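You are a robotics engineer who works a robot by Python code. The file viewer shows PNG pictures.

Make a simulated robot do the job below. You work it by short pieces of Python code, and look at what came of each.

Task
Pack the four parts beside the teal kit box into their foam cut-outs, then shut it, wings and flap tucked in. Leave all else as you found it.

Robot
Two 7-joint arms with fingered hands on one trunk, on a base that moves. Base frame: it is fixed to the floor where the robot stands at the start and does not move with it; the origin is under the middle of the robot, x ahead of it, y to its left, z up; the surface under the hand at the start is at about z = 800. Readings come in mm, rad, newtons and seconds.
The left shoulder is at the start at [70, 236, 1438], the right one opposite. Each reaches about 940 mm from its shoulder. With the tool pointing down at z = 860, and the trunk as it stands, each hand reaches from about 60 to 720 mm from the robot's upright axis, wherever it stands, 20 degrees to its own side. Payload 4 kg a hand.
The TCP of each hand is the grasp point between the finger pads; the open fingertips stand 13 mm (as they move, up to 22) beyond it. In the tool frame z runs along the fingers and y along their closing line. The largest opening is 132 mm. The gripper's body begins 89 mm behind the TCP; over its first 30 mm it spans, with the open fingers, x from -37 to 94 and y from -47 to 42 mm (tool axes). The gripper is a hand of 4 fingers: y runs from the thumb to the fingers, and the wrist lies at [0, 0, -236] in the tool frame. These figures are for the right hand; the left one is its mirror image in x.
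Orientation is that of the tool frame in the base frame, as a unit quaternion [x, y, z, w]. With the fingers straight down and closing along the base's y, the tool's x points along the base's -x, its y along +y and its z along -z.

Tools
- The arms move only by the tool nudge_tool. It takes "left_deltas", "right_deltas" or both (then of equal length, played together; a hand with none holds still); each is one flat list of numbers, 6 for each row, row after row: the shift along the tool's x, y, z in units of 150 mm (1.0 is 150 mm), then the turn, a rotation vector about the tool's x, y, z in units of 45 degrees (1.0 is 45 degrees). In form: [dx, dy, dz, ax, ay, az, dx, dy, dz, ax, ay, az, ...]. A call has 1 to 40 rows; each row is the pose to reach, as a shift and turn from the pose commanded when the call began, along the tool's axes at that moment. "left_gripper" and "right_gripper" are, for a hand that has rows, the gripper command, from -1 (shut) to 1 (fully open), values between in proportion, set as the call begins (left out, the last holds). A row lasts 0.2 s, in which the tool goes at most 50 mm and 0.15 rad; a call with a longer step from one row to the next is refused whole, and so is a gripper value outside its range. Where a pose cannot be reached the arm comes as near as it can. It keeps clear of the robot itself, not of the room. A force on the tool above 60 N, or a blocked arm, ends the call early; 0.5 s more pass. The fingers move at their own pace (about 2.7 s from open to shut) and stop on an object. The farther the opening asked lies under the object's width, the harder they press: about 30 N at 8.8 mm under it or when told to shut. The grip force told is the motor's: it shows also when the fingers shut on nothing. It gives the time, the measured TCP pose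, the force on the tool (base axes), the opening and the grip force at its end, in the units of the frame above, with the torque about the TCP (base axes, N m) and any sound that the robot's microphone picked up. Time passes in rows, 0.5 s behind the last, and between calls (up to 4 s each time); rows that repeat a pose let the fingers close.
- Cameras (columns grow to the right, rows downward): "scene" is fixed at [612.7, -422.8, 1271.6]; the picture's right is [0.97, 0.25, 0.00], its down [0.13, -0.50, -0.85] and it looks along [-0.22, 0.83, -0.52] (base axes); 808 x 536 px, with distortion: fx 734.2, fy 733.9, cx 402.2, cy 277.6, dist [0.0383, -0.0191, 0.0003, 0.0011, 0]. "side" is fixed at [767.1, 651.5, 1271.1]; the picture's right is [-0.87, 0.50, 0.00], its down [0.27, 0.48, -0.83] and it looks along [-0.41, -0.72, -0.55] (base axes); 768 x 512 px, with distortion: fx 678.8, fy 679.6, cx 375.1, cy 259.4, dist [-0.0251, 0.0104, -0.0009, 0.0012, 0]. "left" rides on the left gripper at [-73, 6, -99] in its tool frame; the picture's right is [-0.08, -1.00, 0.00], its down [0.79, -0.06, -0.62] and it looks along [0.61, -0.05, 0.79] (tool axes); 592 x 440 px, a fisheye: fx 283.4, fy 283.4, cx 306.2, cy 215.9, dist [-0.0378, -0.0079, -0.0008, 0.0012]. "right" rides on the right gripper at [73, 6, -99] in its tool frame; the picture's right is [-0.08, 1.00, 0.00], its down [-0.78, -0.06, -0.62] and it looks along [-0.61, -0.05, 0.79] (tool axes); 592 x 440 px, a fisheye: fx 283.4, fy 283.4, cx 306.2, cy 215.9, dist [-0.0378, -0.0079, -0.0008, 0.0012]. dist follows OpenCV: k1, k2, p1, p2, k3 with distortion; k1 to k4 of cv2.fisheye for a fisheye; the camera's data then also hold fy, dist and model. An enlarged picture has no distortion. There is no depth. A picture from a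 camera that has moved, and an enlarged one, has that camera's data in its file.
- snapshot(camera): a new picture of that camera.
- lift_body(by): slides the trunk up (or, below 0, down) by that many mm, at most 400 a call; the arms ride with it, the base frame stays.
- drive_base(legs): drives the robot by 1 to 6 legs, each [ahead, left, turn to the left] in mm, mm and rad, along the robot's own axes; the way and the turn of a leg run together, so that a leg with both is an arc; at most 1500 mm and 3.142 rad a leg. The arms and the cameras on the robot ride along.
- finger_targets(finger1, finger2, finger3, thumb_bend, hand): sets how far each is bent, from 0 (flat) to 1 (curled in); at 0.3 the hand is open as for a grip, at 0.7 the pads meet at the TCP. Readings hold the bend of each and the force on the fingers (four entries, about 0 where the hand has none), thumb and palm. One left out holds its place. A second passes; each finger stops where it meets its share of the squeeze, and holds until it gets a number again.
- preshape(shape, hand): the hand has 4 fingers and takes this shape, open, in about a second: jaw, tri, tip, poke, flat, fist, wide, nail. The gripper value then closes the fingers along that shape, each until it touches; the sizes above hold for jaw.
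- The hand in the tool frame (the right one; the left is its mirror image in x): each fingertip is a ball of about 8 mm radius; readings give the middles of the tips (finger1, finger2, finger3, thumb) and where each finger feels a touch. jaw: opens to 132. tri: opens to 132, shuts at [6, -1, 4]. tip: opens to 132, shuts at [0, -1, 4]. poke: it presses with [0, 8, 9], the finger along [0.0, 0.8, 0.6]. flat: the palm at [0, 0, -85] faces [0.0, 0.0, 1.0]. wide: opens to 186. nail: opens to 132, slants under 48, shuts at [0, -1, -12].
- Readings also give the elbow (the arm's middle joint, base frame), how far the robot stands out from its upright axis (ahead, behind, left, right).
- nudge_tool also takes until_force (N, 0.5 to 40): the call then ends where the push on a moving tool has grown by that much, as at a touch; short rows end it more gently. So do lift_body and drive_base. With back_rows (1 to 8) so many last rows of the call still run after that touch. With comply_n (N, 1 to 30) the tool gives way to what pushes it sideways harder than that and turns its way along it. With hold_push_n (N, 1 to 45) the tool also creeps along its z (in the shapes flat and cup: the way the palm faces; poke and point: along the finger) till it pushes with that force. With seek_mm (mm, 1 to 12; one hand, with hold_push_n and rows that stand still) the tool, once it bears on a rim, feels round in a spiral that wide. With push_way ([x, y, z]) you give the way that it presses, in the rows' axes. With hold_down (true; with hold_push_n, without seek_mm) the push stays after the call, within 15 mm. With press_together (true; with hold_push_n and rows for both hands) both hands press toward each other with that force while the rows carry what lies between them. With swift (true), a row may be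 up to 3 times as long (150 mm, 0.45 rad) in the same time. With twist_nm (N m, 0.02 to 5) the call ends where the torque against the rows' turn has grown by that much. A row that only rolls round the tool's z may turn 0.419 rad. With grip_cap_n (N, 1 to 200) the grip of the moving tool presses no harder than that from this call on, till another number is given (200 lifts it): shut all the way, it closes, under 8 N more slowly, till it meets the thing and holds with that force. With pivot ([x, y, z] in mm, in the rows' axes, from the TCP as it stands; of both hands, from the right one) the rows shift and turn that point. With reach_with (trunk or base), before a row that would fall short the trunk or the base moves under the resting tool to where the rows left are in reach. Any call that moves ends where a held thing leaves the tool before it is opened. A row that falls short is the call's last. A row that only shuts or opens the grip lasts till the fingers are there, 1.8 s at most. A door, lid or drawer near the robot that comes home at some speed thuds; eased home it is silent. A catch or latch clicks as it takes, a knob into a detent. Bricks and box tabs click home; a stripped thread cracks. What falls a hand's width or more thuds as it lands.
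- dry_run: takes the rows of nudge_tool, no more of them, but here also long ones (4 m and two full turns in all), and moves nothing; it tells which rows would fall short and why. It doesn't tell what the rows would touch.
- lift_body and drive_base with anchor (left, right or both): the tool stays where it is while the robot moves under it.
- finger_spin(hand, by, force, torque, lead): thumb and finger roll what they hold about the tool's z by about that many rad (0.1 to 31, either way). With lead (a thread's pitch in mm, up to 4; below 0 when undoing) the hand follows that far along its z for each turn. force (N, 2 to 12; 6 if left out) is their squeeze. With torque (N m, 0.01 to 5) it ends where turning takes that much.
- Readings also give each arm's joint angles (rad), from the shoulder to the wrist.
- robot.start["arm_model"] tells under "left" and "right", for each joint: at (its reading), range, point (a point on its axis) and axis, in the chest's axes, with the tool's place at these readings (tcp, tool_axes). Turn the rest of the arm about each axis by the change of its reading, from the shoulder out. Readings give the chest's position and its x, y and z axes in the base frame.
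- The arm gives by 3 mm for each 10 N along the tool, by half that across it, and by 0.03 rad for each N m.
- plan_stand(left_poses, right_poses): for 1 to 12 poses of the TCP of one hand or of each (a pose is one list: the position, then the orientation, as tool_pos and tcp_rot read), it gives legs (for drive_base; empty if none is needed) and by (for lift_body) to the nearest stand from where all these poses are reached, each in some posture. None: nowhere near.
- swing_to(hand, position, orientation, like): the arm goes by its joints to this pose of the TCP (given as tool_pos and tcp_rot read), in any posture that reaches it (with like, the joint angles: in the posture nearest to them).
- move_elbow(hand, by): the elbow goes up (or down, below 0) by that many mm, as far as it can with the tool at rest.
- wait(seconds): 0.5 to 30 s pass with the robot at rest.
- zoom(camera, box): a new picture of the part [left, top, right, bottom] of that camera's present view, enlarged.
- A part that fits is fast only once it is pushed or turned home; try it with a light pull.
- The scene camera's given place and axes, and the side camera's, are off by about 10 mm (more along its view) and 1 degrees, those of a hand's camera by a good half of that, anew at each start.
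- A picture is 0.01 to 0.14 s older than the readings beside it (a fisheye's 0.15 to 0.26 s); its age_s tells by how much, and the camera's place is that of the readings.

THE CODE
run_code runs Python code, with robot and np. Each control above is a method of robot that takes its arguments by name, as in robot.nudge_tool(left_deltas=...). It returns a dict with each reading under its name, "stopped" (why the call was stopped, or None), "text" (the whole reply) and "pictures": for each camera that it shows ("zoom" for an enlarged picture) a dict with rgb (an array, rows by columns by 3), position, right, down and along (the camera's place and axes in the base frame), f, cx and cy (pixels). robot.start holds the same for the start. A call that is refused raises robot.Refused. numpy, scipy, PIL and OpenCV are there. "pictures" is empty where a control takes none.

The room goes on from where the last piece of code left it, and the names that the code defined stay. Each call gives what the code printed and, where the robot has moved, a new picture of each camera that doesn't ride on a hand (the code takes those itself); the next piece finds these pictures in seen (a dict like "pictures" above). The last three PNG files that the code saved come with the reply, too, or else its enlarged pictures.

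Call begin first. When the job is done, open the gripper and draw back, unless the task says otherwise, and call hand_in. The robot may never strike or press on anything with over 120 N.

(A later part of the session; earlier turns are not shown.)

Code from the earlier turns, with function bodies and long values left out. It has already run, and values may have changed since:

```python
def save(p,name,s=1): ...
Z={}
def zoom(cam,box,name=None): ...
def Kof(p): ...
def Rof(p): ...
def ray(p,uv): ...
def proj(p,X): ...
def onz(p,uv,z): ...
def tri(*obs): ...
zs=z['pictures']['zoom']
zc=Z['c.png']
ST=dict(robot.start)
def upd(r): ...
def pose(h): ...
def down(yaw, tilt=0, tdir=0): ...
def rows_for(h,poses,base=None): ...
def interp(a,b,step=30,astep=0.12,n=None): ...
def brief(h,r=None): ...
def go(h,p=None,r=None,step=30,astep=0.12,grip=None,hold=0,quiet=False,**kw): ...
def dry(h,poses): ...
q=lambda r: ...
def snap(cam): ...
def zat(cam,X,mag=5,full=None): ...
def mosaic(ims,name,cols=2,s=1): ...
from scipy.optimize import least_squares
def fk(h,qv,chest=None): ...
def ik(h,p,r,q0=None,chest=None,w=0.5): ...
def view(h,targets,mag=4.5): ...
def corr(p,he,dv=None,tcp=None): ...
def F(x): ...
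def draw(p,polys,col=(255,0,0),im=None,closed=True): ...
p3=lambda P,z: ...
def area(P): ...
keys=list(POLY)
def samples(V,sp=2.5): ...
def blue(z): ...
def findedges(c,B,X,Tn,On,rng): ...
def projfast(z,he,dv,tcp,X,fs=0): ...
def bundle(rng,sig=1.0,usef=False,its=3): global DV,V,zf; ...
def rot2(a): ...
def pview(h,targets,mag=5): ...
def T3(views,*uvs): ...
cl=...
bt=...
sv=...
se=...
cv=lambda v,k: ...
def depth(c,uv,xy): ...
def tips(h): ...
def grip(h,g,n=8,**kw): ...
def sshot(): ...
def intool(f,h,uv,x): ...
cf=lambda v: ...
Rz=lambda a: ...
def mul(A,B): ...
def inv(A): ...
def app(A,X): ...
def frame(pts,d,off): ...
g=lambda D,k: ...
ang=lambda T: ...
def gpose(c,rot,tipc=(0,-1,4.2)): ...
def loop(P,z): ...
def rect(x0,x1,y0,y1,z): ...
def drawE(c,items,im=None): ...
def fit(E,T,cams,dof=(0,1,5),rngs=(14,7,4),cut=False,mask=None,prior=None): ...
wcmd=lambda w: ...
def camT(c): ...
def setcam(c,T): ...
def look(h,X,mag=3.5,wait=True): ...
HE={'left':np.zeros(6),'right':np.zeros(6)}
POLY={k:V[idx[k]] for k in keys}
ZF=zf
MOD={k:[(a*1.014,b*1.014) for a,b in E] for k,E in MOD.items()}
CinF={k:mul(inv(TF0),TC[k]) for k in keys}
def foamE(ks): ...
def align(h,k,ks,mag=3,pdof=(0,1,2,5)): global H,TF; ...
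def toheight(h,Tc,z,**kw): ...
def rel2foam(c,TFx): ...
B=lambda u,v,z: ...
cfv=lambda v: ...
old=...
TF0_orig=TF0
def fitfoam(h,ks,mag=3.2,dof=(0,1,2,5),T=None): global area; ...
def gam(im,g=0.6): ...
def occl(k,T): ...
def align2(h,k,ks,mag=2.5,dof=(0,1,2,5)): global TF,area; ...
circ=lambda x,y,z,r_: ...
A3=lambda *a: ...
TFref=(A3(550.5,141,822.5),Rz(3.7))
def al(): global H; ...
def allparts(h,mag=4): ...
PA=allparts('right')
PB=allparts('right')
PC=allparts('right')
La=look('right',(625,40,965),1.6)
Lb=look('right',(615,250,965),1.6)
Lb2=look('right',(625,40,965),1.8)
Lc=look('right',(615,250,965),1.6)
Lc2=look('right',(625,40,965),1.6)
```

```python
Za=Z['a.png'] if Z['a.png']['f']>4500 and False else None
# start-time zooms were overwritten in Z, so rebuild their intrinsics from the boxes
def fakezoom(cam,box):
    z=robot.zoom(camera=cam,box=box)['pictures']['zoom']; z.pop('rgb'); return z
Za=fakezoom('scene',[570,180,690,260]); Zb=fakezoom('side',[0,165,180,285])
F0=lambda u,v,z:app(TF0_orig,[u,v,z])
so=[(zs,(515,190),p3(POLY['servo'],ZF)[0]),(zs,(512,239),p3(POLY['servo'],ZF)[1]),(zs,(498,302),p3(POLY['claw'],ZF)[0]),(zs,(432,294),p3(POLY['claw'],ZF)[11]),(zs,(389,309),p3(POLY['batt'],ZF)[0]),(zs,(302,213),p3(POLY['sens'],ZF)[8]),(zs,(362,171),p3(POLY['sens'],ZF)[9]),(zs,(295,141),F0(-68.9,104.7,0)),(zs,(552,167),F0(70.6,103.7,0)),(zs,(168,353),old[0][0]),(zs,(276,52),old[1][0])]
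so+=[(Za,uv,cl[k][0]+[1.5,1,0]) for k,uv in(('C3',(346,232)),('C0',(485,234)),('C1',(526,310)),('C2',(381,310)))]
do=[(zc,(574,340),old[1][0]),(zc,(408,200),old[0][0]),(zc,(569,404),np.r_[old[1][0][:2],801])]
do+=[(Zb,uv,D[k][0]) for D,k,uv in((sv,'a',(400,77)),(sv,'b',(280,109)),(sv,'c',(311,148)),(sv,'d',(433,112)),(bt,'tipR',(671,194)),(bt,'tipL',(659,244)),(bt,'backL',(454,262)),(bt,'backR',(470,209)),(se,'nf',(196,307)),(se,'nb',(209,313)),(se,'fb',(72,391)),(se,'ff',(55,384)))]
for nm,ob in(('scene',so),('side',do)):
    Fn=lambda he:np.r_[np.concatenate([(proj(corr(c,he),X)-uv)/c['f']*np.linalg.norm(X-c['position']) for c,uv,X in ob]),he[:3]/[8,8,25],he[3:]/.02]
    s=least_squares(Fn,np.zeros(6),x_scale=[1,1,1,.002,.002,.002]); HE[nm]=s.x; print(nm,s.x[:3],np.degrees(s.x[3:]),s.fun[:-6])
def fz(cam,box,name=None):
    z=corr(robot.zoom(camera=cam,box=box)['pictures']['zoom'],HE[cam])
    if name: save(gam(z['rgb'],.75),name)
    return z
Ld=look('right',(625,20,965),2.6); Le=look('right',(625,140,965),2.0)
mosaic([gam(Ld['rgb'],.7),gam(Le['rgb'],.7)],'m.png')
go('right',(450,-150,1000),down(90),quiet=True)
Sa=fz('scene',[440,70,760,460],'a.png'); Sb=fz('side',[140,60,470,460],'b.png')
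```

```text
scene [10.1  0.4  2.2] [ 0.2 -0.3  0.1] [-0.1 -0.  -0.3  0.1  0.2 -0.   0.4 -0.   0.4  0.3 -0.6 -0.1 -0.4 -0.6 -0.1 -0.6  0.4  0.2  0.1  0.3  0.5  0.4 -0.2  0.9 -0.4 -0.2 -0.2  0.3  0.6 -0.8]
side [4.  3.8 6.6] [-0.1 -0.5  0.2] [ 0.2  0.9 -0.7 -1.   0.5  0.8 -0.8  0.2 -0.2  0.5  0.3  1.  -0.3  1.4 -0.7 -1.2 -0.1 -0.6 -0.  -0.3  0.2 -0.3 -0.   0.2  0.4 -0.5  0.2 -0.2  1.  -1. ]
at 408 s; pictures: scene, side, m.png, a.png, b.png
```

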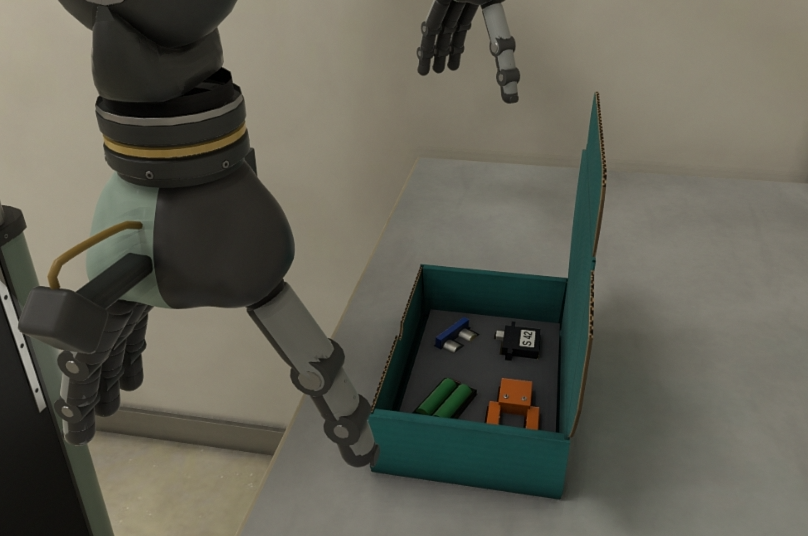

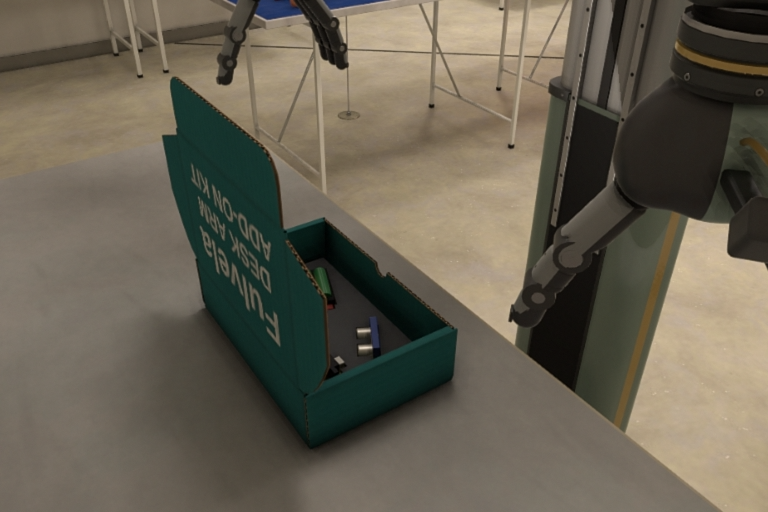

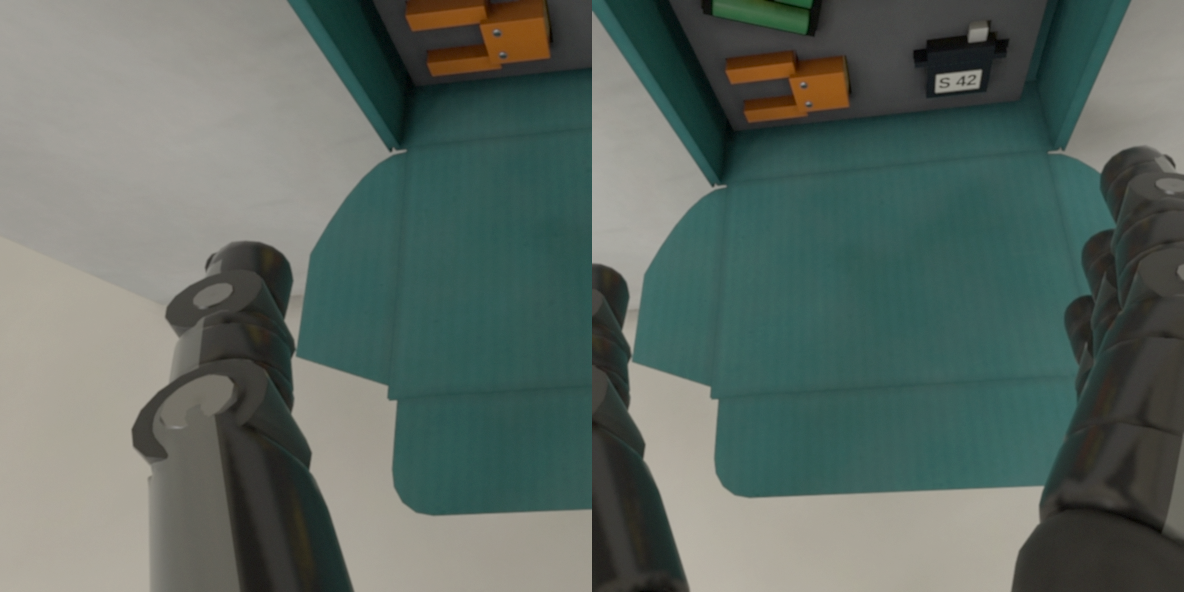

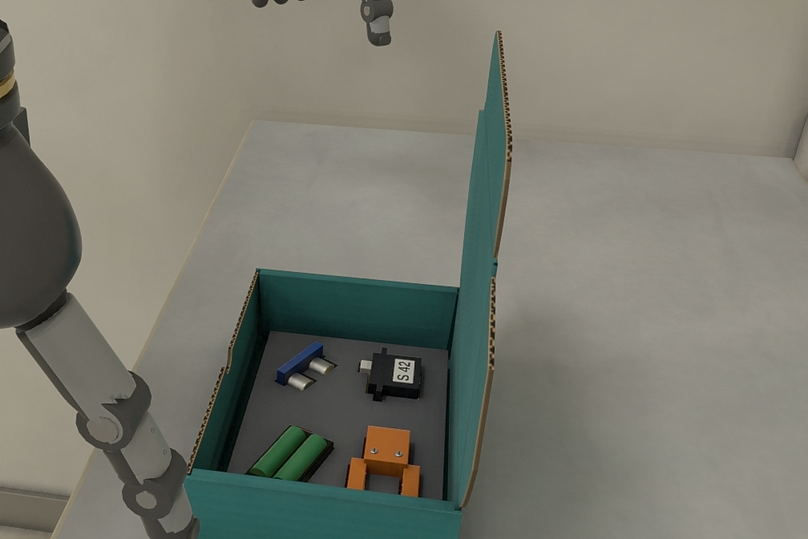

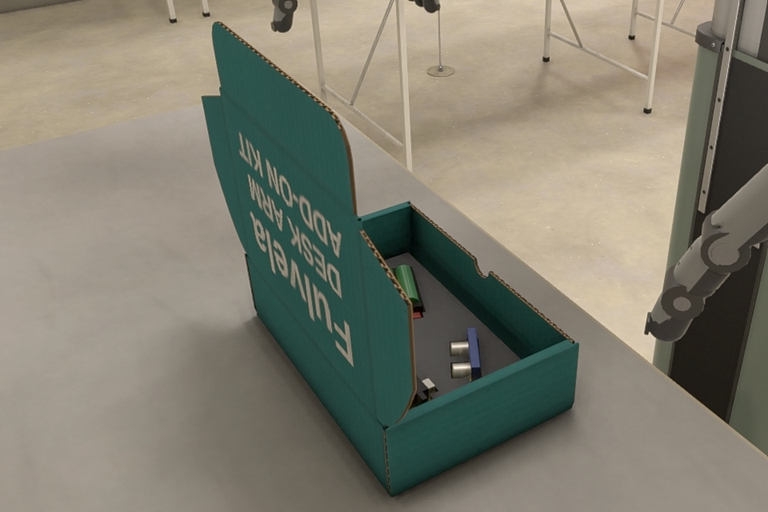

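```python
FR=tri((Sa,(184,475)),(Sb,(410,202))); FL=tri((Sa,(256,268)),(Sb,(579,343))); print(FR,FL)
d=FL[0]-FR[0]; ba=np.degrees(np.arctan2(d[1],d[0]))-90; print('box angle',ba)
BX=(np.r_[((FL[0]+FR[0])/2)[:2],0],Rz(ba))   # origin: middle of the front wall's outer face, z from the floor
b=lambda X:app(inv(BX),X)
print('BX',BX[0])
for n,ob in dict(wingRtip=[(Sa,(492,366)),(Sb,(202,96)),(Ld,(296,355))],wingLtip=[(Sa,(480,110)),(Sb,(411,305)),(La,(389,166))],lidR=[(Sa,(495,262)),(Sb,(219,87)),(Ld,(388,399))],lidL=[(Sb,(358,217)),(La,(360,191))],flapL=[(Sa,(499,31)),(Sb,(338,115))],flapR=[(Sa,(510,156)),(Sb,(217,22)),(Ld,(420,514))],hingeR=[(Sa,(462,506)),(Ld,(392,151)),(Sb,(247,252))],hingeL=[(Sb,(388,427)),(Le,(1060-592,151))]).items():
    X,e=tri(*ob); print(n,b(X),e)
def onu(c,uv,u):
    o=b(c['position']); d=BX[1].inv().apply(np.atleast_2d(ray(c,uv))); return o+d*((u-o[0])/d[:,0])[:,None]
print(onu(Ld,[(407,152),(385,158),(360,180),(330,220),(310,255),(296,355),(389,385),(388,399),(397,400),(393,475),(400,497),(415,511),(435,515),(590,509),(398,330),(404,200),(500,394),(500,141)],157))
print(onu(Le,[(1048-592,154),(727-592,186),(1070-592,250)],157))
```

```text
(array([475.3,  15.7, 863.5]), [0.1, 0.1]) (array([458.9, 262.2, 864.3]), [0.1, 0.1])
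box angle 3.8106734751801525
BX [467.1 139.    0. ]
wingRtip [ 159.5 -166.3  993.4] [1.6, 2.0, 1.6]
wingLtip [159.3 166.3 992.1] [0.3, 1.6, 1.5]
lidR [ 159.5 -112.8 1019.6] [0.7, 2.0, 1.8]
lidL [ 161.   112.6 1020.4] [2.1, 2.1]
flapL [ 159.5   97.4 1073.2] [1.5, 1.5]
flapR [ 159.6  -94.1 1072.4] [3.9, 2.5, 4.3]
hingeR [ 159.3 -123.   867. ] [1.9, 0.6, 1.8]
hingeL [157.8 121.5 866.7] [2.0, 2.0]
[[ 157.  -112.9  870.6]
 [ 157.  -126.7  873.4]
 [ 157.  -141.2  887.5]
 [ 157.  -157.1  913.5]
 [ 157.  -166.5  935.5]
 [ 157.  -166.2  994.9]
 [ 157.  -112.7 1014.4]
 [ 157.  -112.7 1021.6]
 [ 157.  -107.8 1022.4]
 [ 157.  -107.1 1058.7]
 [ 157.  -102.9 1068.9]
 [ 157.   -95.1 1075.4]
 [ 157.   -85.2 1077.5]
 [ 157.   -12.4 1077.6]
 [ 157.  -110.1  984.9]
 [ 157.  -112.4  904.5]
 [ 157.   -54.4 1022.5]
 [ 157.   -54.9  869.5]]
[[ 157.   111.2  870.4]
 [ 157.  -112.8  869.6]
 [ 157.   111.   943.5]]
at 408 s; pictures: none, as the robot has not moved
```

```python
r=upd(robot.lift_body(by=80,anchor='both')); print(ST['chest position'])
go('right',(470,-90,980),down(105),quiet=True)
ims=[]
for sh in('flat','poke','fist'):
    upd(robot.preshape(shape=sh,hand='right')); upd(robot.wait(seconds=2)); tips('right'); ims.append(snap('scene')['rgb'][:,60:500])
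mosaic(ims,'m.png',3)
```

```text
[133.9, 41.7, 1444.9]
  bend [0.65, 0.5, 0.64, 0.19] w 126.3 tips [[23.0, 8.9, 15.0], [0.0, 35.9, 16.5], [-23.3, 8.8, 14.2], [-0.2, 24.8, 0.0]] ff [0.0, 0.0, 0.0, 0.0, 0.0, 0.0] g 0.1 flat
  bend [0.81, 0.8, 0.81, 0.34] w 0.3 tips [[23.4, 11.3, -32.9], [0.8, 10.2, -33.8], [-23.2, 11.5, -32.8], [-0.6, 0.1, 4.5]] ff [0.0, 0.0, 0.0, 0.1, 0.0, 0.0] g 0.0 poke
  bend [1.0, 0.74, 1.0, 0.38] w 0.3 tips [[22.9, -38.8, -98.0], [0.3, -4.0, 6.5], [-22.1, -39.7, -101.0], [0.1, -12.3, -0.8]] ff [0.1, 0.0, 0.0, 0.0, 0.0, 0.0] g 0.1 fist
at 421 s; pictures: scene, side, m.png
```

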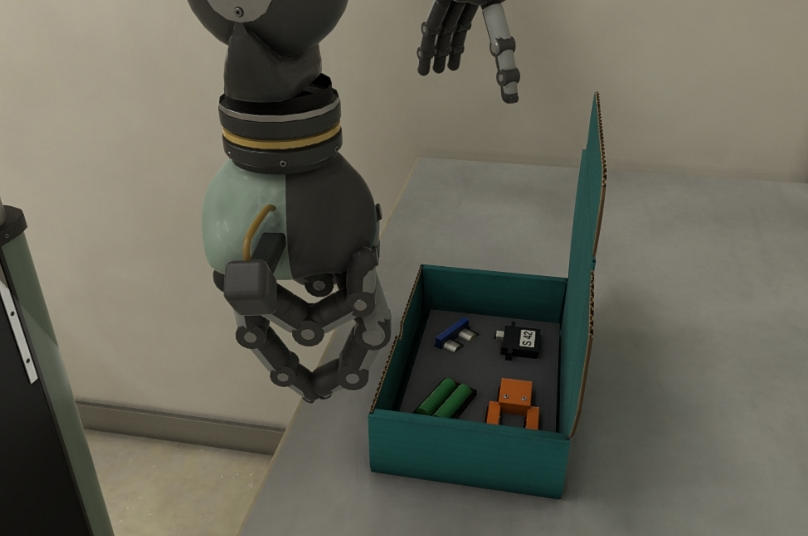

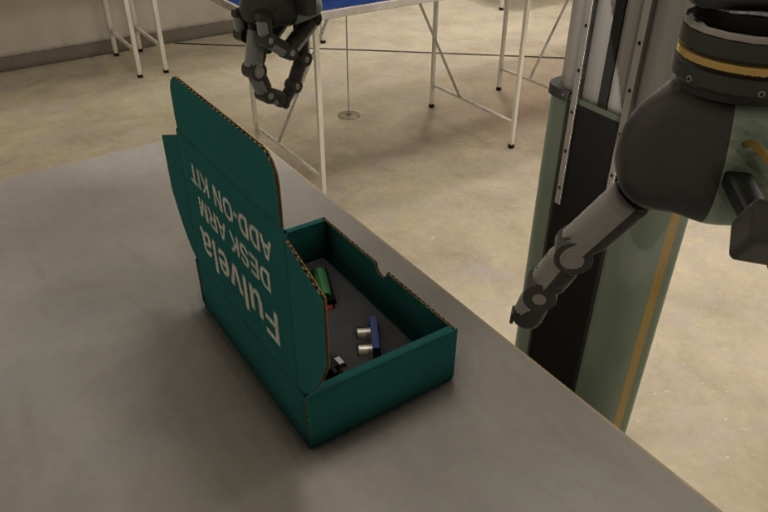

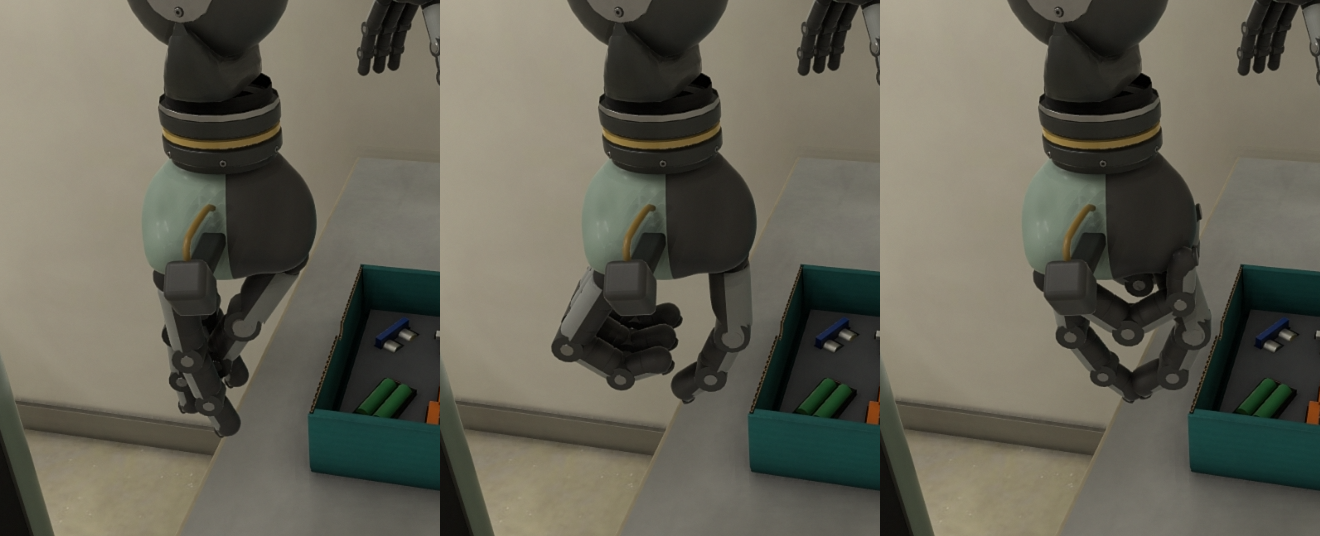

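```python
upd(robot.preshape(shape='jaw',hand='right')); upd(robot.wait(seconds=2)); tips('right')
_go=go
def go(h,p=None,r=None,**kw):
    p=pose(h)[0] if p is None else np.array(p,float); r=pose(h)[1] if r is None else r
    res=_go(h,p,r,**kw); e=np.linalg.norm(pose(h)[0]-p); a=np.degrees((pose(h)[1]*r.inv()).magnitude())
    if (e>5 or a>2) and not res['stopped']:
        print('SHORT',h,round(e,1),round(a,1)); brief(h)
        if e>12 or a>5: raise RuntimeError('fell short')
    return res
W=lambda u,v,z:app(BX,[u,v,z])
dB=lambda yaw,tilt=0,td=0:down(yaw+ba,tilt,td+ba)
for h,p,r in[('left',W(160,30,1008),dB(90)),('left',W(160,240,1010),dB(90)),('right',W(225,-210,980),dB(225)),('right',W(95,-165,980),dB(160)),('right',W(160,-30,1008),dB(90)),('left',W(225,210,980),dB(-45)),('left',W(95,165,980),dB(20)),('left',W(225,210,980),dB(135))]:
    x,e,P=ik(h,p,r); print(h,p,np.round(x,2).tolist(),round(e,1),P[3])
go('right',(480,-180,980),dB(150),quiet=True)
go('left',W(160,290,1012),dB(90),grip=wcmd(60))
go('left',W(160,30,1008),dB(90),step=20,until_force=3)
fz('scene',[440,20,760,400],'a.png'); save(snap('left'),'l.png',1.5)
```

```text
bend [0.3, 0.3, 0.3, 0.3] w 131.8 tips [[22.9, 74.2, 4.6], [-0.6, 74.6, 5.1], [-23.3, 73.9, 6.0], [0.8, -74.7, 2.4]] ff [0.0, 0.0, 0.0, 0.1, 0.0, 0.1] g 0.1 jaw
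left [ 624.7  179.5 1008. ] [1.49, 0.51, -1.86, 1.71, -1.26, -0.12, -0.32] 0.0 [ 513.8  422.2 1412. ]
left [ 610.8  389.1 1010. ] [1.59, 0.99, -2.0, 1.77, -1.16, -0.07, -0.74] 0.0 [ 411.9  553.3 1437.6]
right [705.5 -55.6 980. ] [1.77, 0.07, -2.54, 1.38, -0.65, 0.35, -2.6] 0.0 [ 545.2 -198.4 1489.4]
right [572.8 -19.4 980. ] [1.67, 0.22, -2.23, 1.8, -0.93, -0.04, -1.32] 0.0 [ 543.9 -243.1 1463.5]
right [ 628.7  119.7 1008. ] [1.56, -0.11, -1.99, 1.29, -1.16, 0.1, -0.21] 0.0 [ 541.1 -127.3 1429.8]
left [677.6 363.5 980. ] [1.76, 0.64, -2.46, 1.53, -0.81, 0.18, -2.97] 0.0 [ 487.7  469.8 1478.3]
left [550.9 309.9 980. ] [1.56, 0.89, -2.1, 1.98, -1.08, -0.21, -1.68] 0.0 [ 438.3  530.1 1429.1]
left [677.6 363.5 980. ] [1.42, 0.8, -1.84, 1.45, -1.19, -0.06, -0.06] 0.0 [ 458.4  505.3 1400.2]
left p [ 608.   439.6 1012. ] y [-0.998, -0.064, 0.0] z [0.0, -0.003, -1.0] F [0.7, -0.1, 0.1] w 60.4 g 0.1 q [1.62, 1.1, -2.03, 1.74, -1.16, -0.05, -0.88] stop None
left p [ 623.9  179.7 1007.6] y [-0.998, -0.068, 0.003] z [-0.003, 0.006, -1.0] F [-0.5, -0.1, -0.2] w 60.6 g 0.1 q [1.52, 0.51, -1.91, 1.74, -1.23, -0.1, -0.29] stop None
at 440 s; pictures: scene, side, a.png, l.png
```

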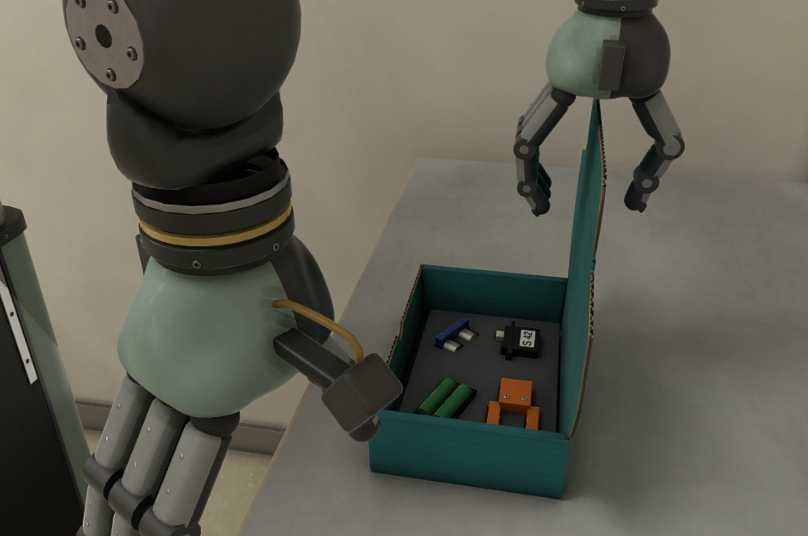

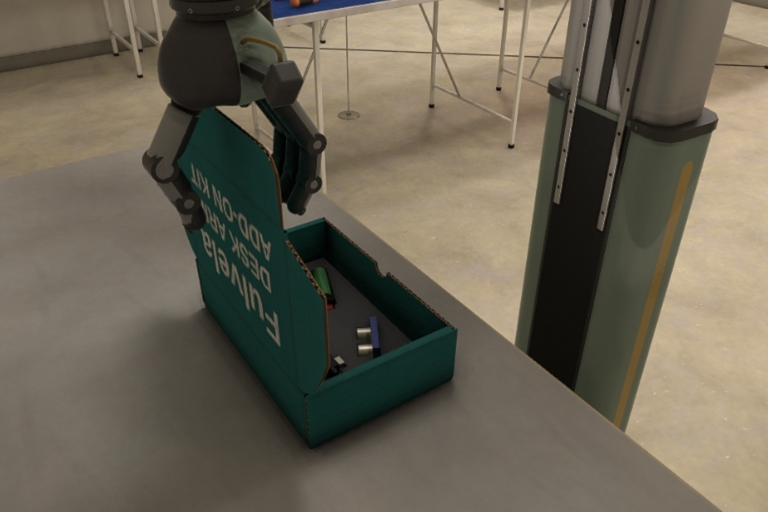

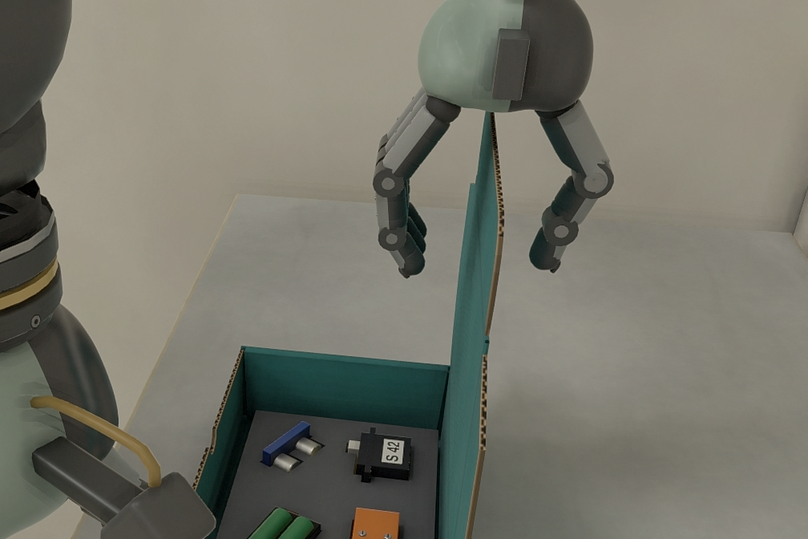

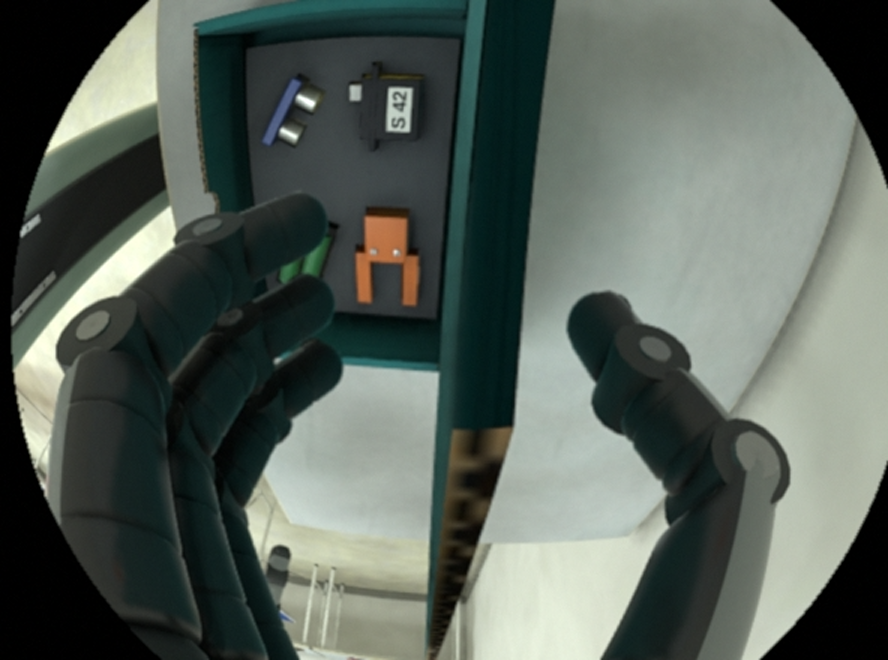

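```python
go('left',W(159,30,1011),dB(90),grip=wcmd(5),hold=10,grip_cap_n=6); tips('left')
TH=np.array([0,-76,3.5])
def wingpose(side,phi,d=42,z=972,off=11.5,yaw=None):
    # side -1 right, +1 left; thumb's back pushes the wing's outer face
    a=np.radians(phi); c=np.array([159.5,side*111.]); dirv=np.array([-np.sin(a),side*np.cos(a)]); nv=np.array([np.cos(a),side*np.sin(a)])
    t=c+d*dirv+off*nv
    y=225-0.5*phi if yaw is None else yaw
    r=dB(y if side<0 else 180-y); return W(t[0],t[1],z)-r.apply(TH),r
p,r=wingpose(-1,0,off=25); print(b(p))
go('right',W(150,-330,990),dB(200),quiet=True)
go('right',p+BX[1].apply([0,-60,0]),r,quiet=True)
go('right',p,r,step=15,until_force=3)
fz('side',[100,20,400,380],'b.png'); save(snap('right'),'r.png',1.5); save(snap('left'),'l.png',1.5)
```

```text
left p [ 623.6  179.9 1011. ] y [-0.998, -0.066, -0.007] z [0.007, -0.001, -1.0] F [0.3, 0.3, -0.4] w 4.2 g 0.0 q [1.53, 0.52, -1.9, 1.75, -1.23, -0.11, -0.29] stop None
  bend [0.68, 0.68, 0.68, 0.68] w 4.2 tips [[-22.3, 11.0, 5.7], [-0.1, 11.0, 6.3], [22.5, 10.8, 5.3], [0.1, -11.0, 2.4]] ff [0.1, 0.0, 0.0, 0.0, 0.1, 0.0] g 0.0 jaw
[ 238.2 -206.7  975.5]
right p [719.3 -52.1 974.8] y [0.751, -0.66, 0.007] z [0.003, -0.007, -1.0] F [-0.5, -0.5, 0.9] w 131.8 g 0.1 q [1.6, 0.19, -2.17, 1.27, -1.0, 0.18, -2.86] stop None
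at 450 s; pictures: scene, side, b.png, r.png, l.png
```

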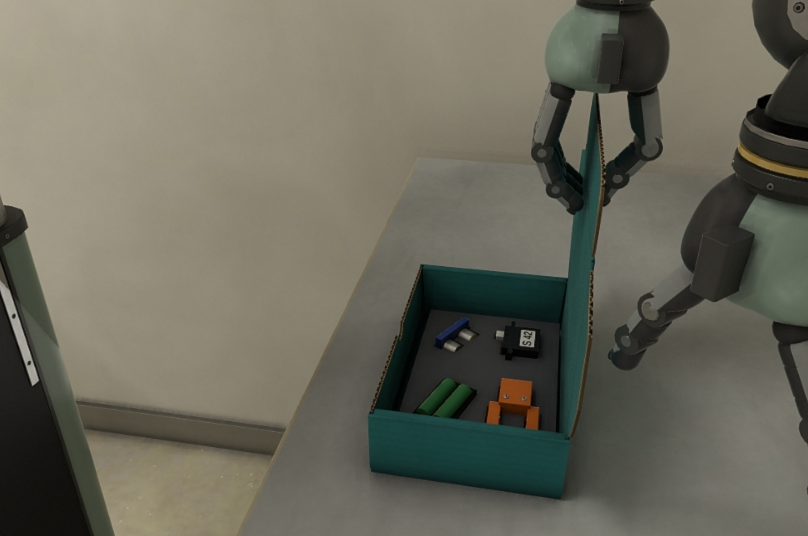

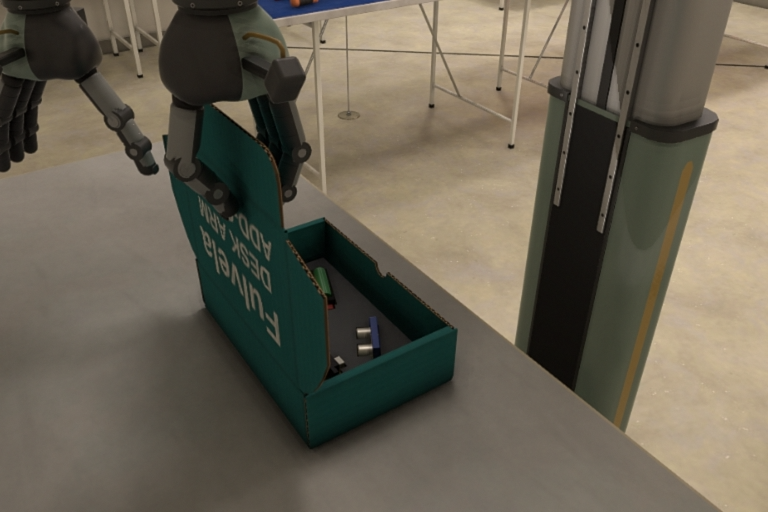

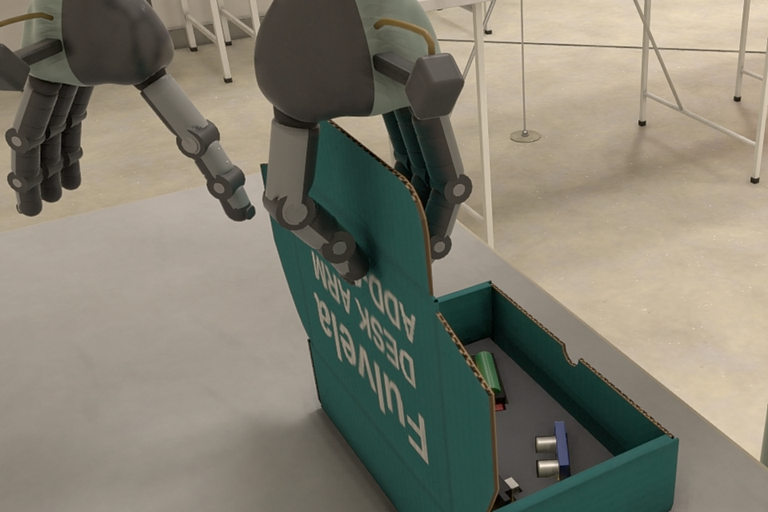

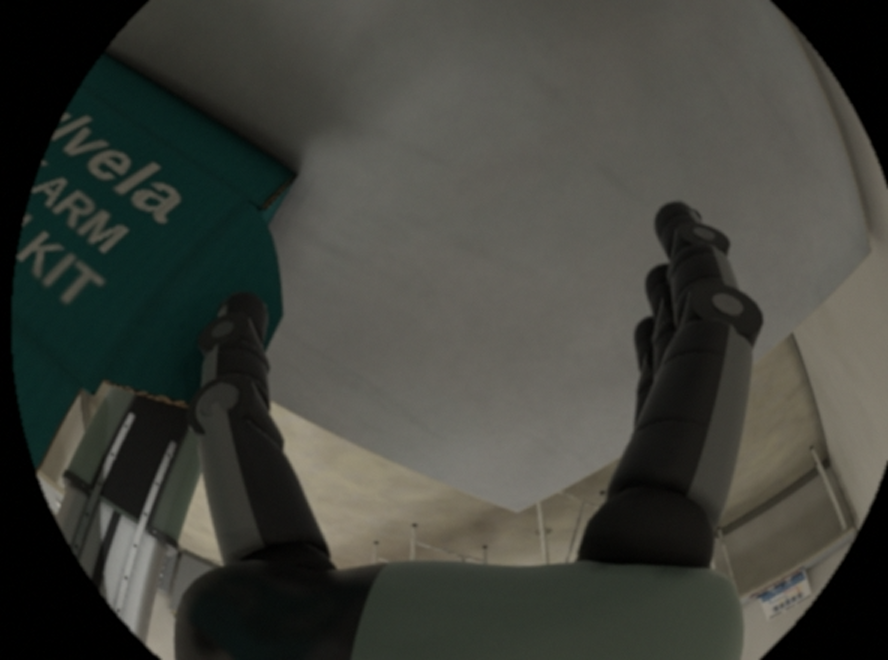

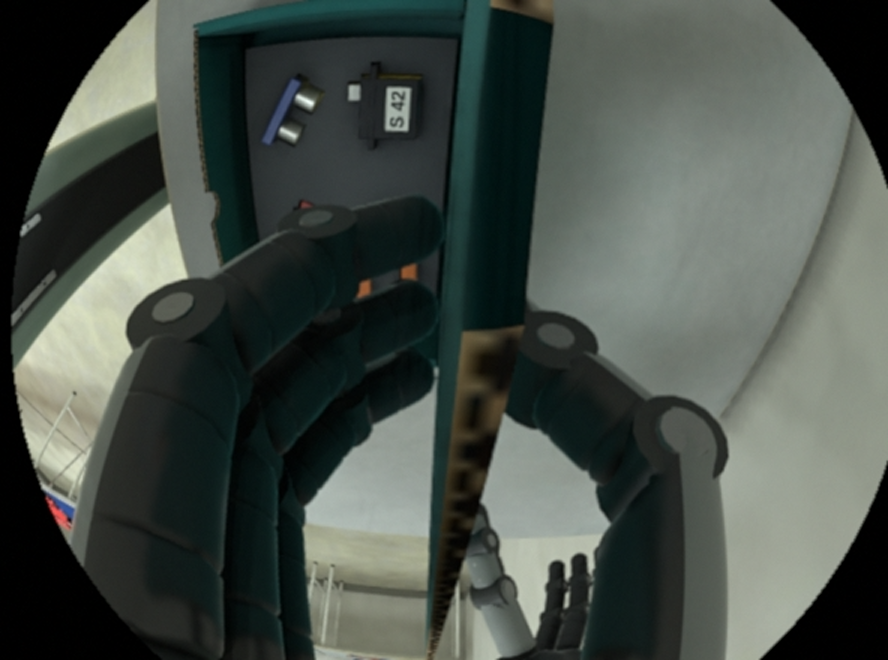

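```python
def path(h,P,hold=0,**kw):
    P=list(P)+[P[-1]]*hold
    r=upd(robot.nudge_tool(**{h+'_deltas':rows_for(h,P)},**kw)); return r
def mf():
    r=upd(robot.wait(seconds=1.5)); return {h:BX[1].inv().apply(ST[h+'_mean force']).round(2).tolist() for h in('left','right')}
print(mf())
go('right',*wingpose(-1,0),step=4,until_force=4,quiet=True); print(mf())
for a0,a1 in((0,15),(15,30),(30,45)):
    r=path('right',[wingpose(-1,a) for a in np.linspace(a0,a1,4)[1:]],until_force=5); print(a1,r['stopped'],mf(),ST['right_finger forces'],ST['left_finger forces'])
fz('scene',[400,150,760,520],'a.png')
```

```text
{'left': [0.01, 0.16, -0.11], 'right': [0.21, 0.23, 0.14]}
{'left': [-0.03, -0.22, 0.1], 'right': [0.28, 0.03, 0.16]}
15 None {'left': [-1.04, -0.64, 0.31], 'right': [1.14, -0.5, -0.24]} [0.0, 0.0, 0.0, 0.0, 1.2, 0.0] [0.1, 0.1, 0.9, 0.0, 0.0, 0.1]
30 None {'left': [-1.08, -0.38, 0.2], 'right': [1.48, -0.53, 0.25]} [0.1, 0.0, 0.0, 0.0, 1.1, 0.1] [0.0, 0.0, 1.0, 0.0, 0.0, 0.1]
45 None {'left': [-1.74, -0.02, -0.05], 'right': [1.18, -0.4, -0.12]} [0.0, 0.0, 0.1, 0.0, 1.3, 0.1] [0.1, 0.0, 2.0, 0.0, 0.5, 0.0]
at 462 s; pictures: scene, side, a.png
```

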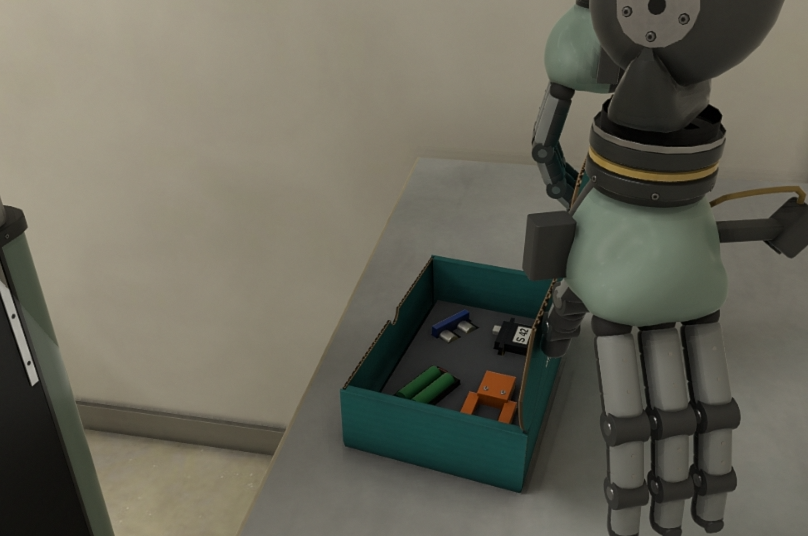

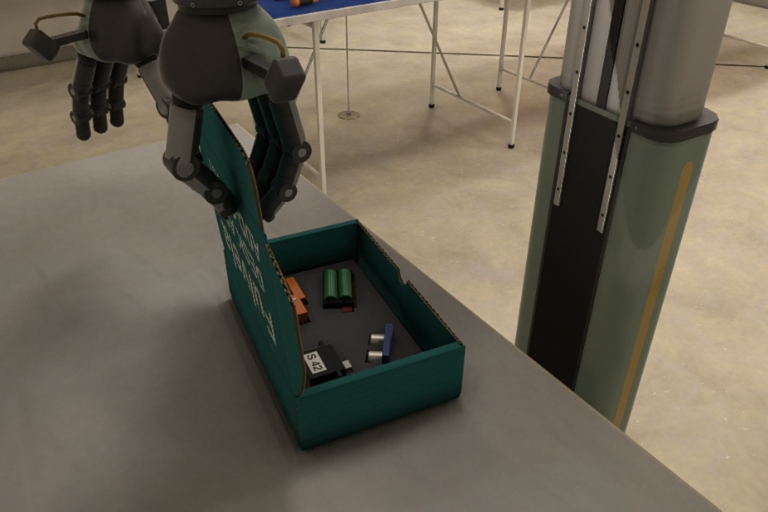

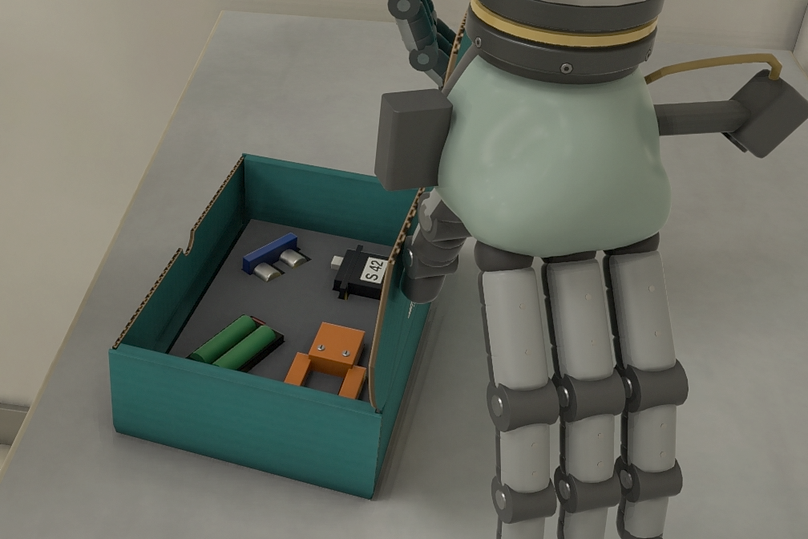

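```python
path('right',[wingpose(-1,a) for a in np.linspace(45,0,7)[1:]])
go('right',*wingpose(-1,0,off=30),step=8,quiet=True)
go('right',W(250,-300,985),dB(215),quiet=True)
Sa=fz('scene',[320,180,680,520],'a.png'); Sb=fz('side',[170,120,490,470],'b.png'); print(mf())
```

```text
{'left': [0.0, 0.36, -0.03], 'right': [-0.04, -0.18, 0.18]}
at 468 s; pictures: scene, side, a.png, b.png
```

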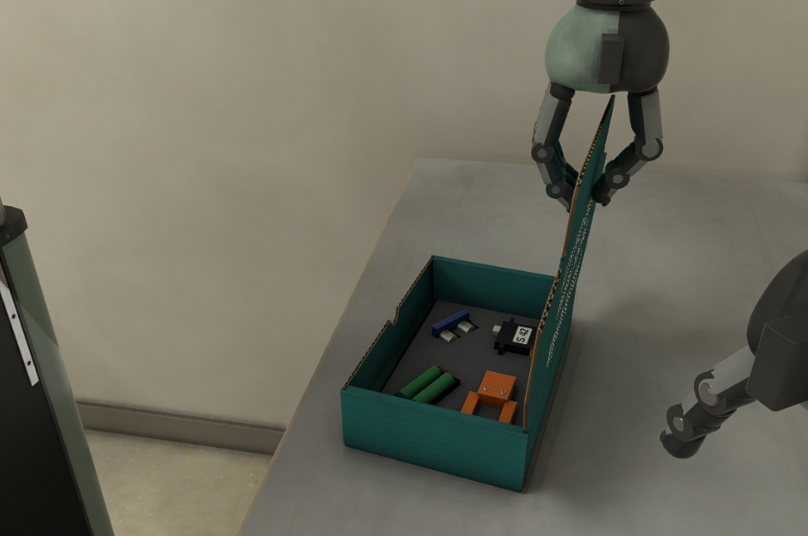

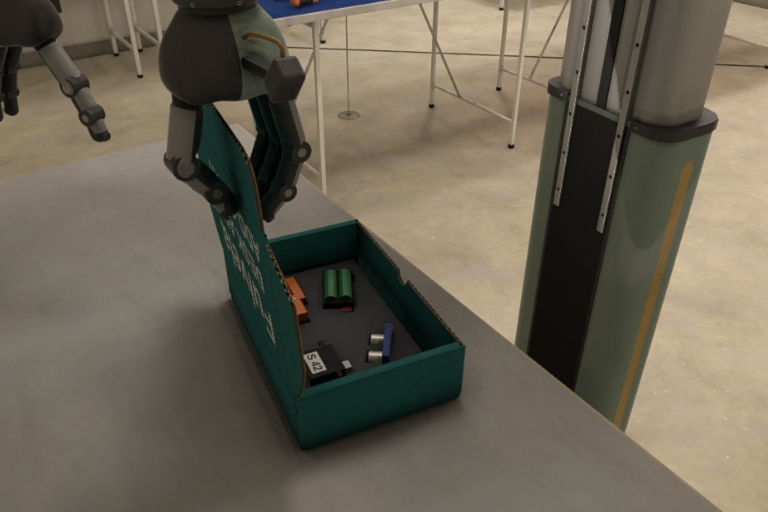

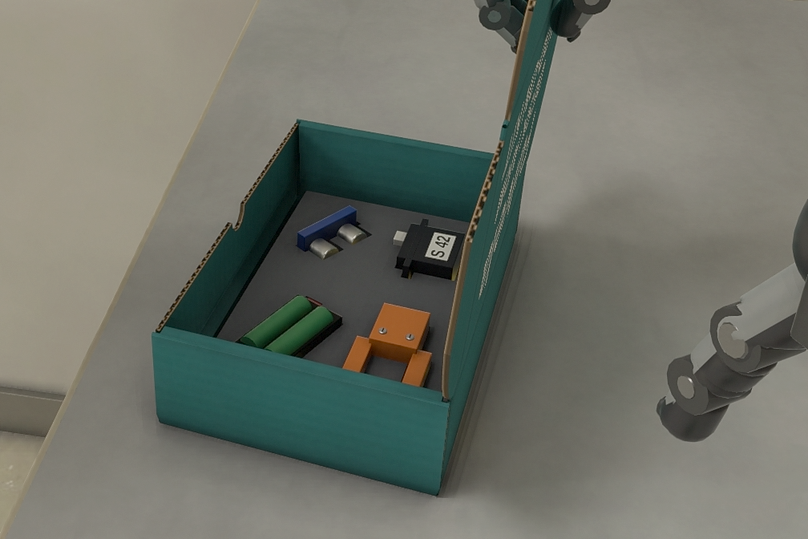

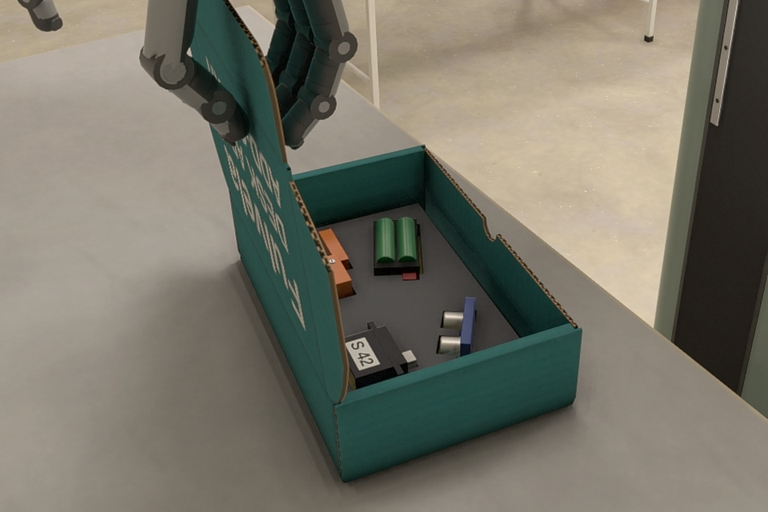

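```python
BX0=BX; ba0=ba
def setbox(FR,FL):
    global BX,ba
    d=FL-FR; ba=np.degrees(np.arctan2(d[1],d[0]))-90; BX=(np.r_[((FL+FR)/2)[:2],0],Rz(ba)); print('BX',BX[0],round(ba,2),'centre moved',app(BX,[80,0,0])-app(BX0,[80,0,0]))
FR=tri((Sa,(152,333)),(Sb,(424,145))); FL=tri((Sa,(296,120)),(Sb,(582,328))); print(FR,FL); setbox(FR[0],FL[0])
HU,HZ=159.3,866.5; LL=153.5; WV=111.; FLn=54
def lidT(th): # lid frame -> box frame: x=r along the lid, y=v, z=depth towards the inside
    a=np.radians(th); M=np.array([[-np.cos(a),0,np.sin(a)],[0,1,0],[-np.sin(a),0,-np.cos(a)]]).T
    return np.array([HU,0,HZ]),M
def lidpt(th,P): o,M=lidT(th); return np.atleast_2d(P)@M.T+o
WO=np.array([(3,0),(6,15),(20,30),(46,46),(68,55),(127,55),(147,1.5)])
def wingP(side,phi,O=WO): a=np.radians(phi); O=np.atleast_2d(O); return np.c_[O[:,0],side*(WV+O[:,1]*np.cos(a)),O[:,1]*np.sin(a)]
FO=np.array([(0,-107),(36,-107),(47,-103),(52.5,-95),(54,-85),(54,85),(52.5,95),(47,103),(36,107),(0,107)])
def flapP(psi,O=FO): a=np.radians(psi); O=np.atleast_2d(O); return np.c_[LL+O[:,0]*np.cos(a),O[:,1],O[:,0]*np.sin(a)]
poly=lambda P:[(P[i],P[i+1]) for i in range(len(P)-1)]
BOXE=poly(np.array([(160.5,-123.5,864),(0,-123.5,864),(0,123.5,864),(160.5,123.5,864)]))+poly(np.array([(160.5,-123.5,801),(0,-123.5,801),(0,123.5,801),(160.5,123.5,801)]))+[(A3(u,v,801),A3(u,v,864)) for u in(0,160.5) for v in(-123.5,123.5)]
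def lidE(th,pr,pl,psi): return poly(lidpt(th,np.array([(0,-112,0),(LL,-112,0),(LL,112,0),(0,112,0)])))+poly(lidpt(th,wingP(-1,pr)))+poly(lidpt(th,wingP(1,pl)))+poly(lidpt(th,flapP(psi)))
def show(st,sb=[300,60,720,520],db=[130,60,500,470],raw=False):
    global Sa,Sb
    Sa=fz('scene',sb); Sb=fz('side',db)
    for c,n in((Sa,'a.png'),(Sb,'b.png')):
        im=gam(c['rgb'],.75)
        if not raw: im=drawE(c,[(BOXE,BX,(255,255,0)),(lidE(*st),BX,(255,60,60))],im)
        save(im,n)
show((90,0,0,0))
```

```text
(array([443.9,  37.9, 864. ]), [0.3, 0.3]) (array([465.9, 284.4, 864.1]), [0.0, 0.0])
BX [454.9 161.2   0. ] -5.11 centre moved [-12.3   9.8   0. ]
at 468 s; pictures: a.png, b.png
```

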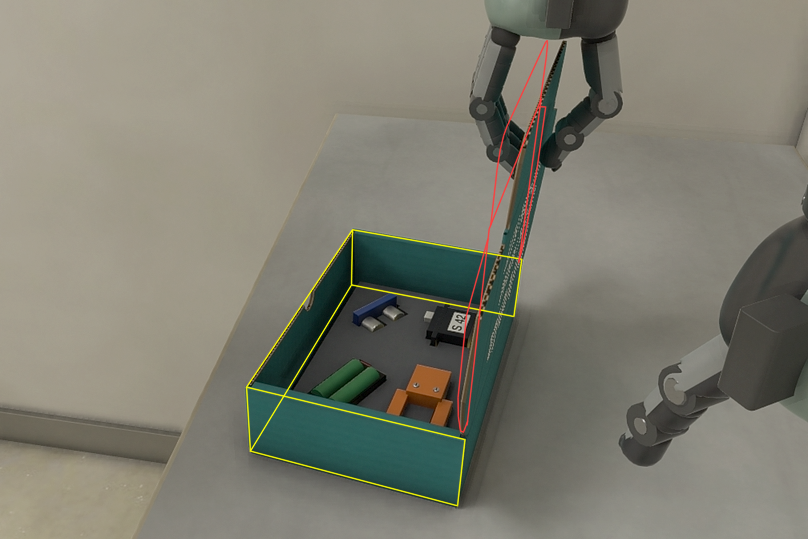

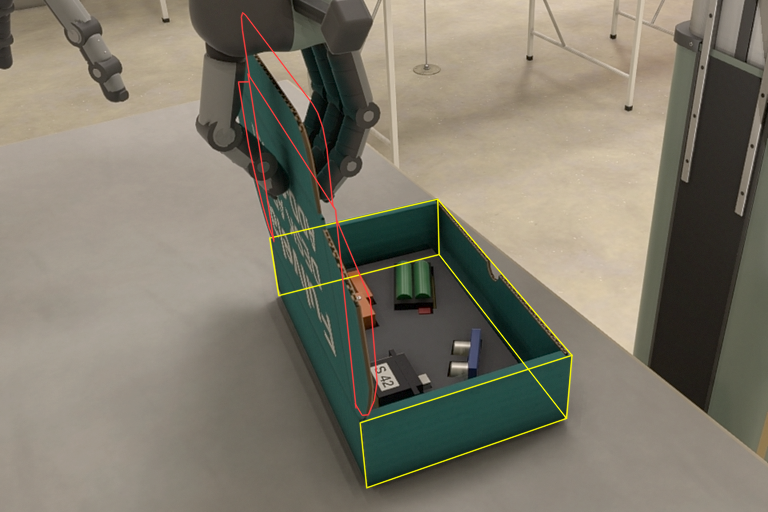

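```python
grip('left',wcmd(50),8); 
go('left',W(164,25,1011),dB(90),step=8,astep=.05,quiet=True)
go('left',W(163,-15,1011),dB(90),step=10)
show((90,0,0,0),sb=[440,40,720,460],db=[160,60,400,420])
```

```text
left p [ 615.8  132.4 1010.2] y [-0.996, 0.086, 0.0] z [0.0, 0.0, -1.0] F [-0.6, 0.1, -1.2] w 50.8 g 0.1 q [1.55, 0.4, -1.91, 1.74, -1.23, -0.08, -0.33] stop None
at 473 s; pictures: scene, side, a.png, b.png
```

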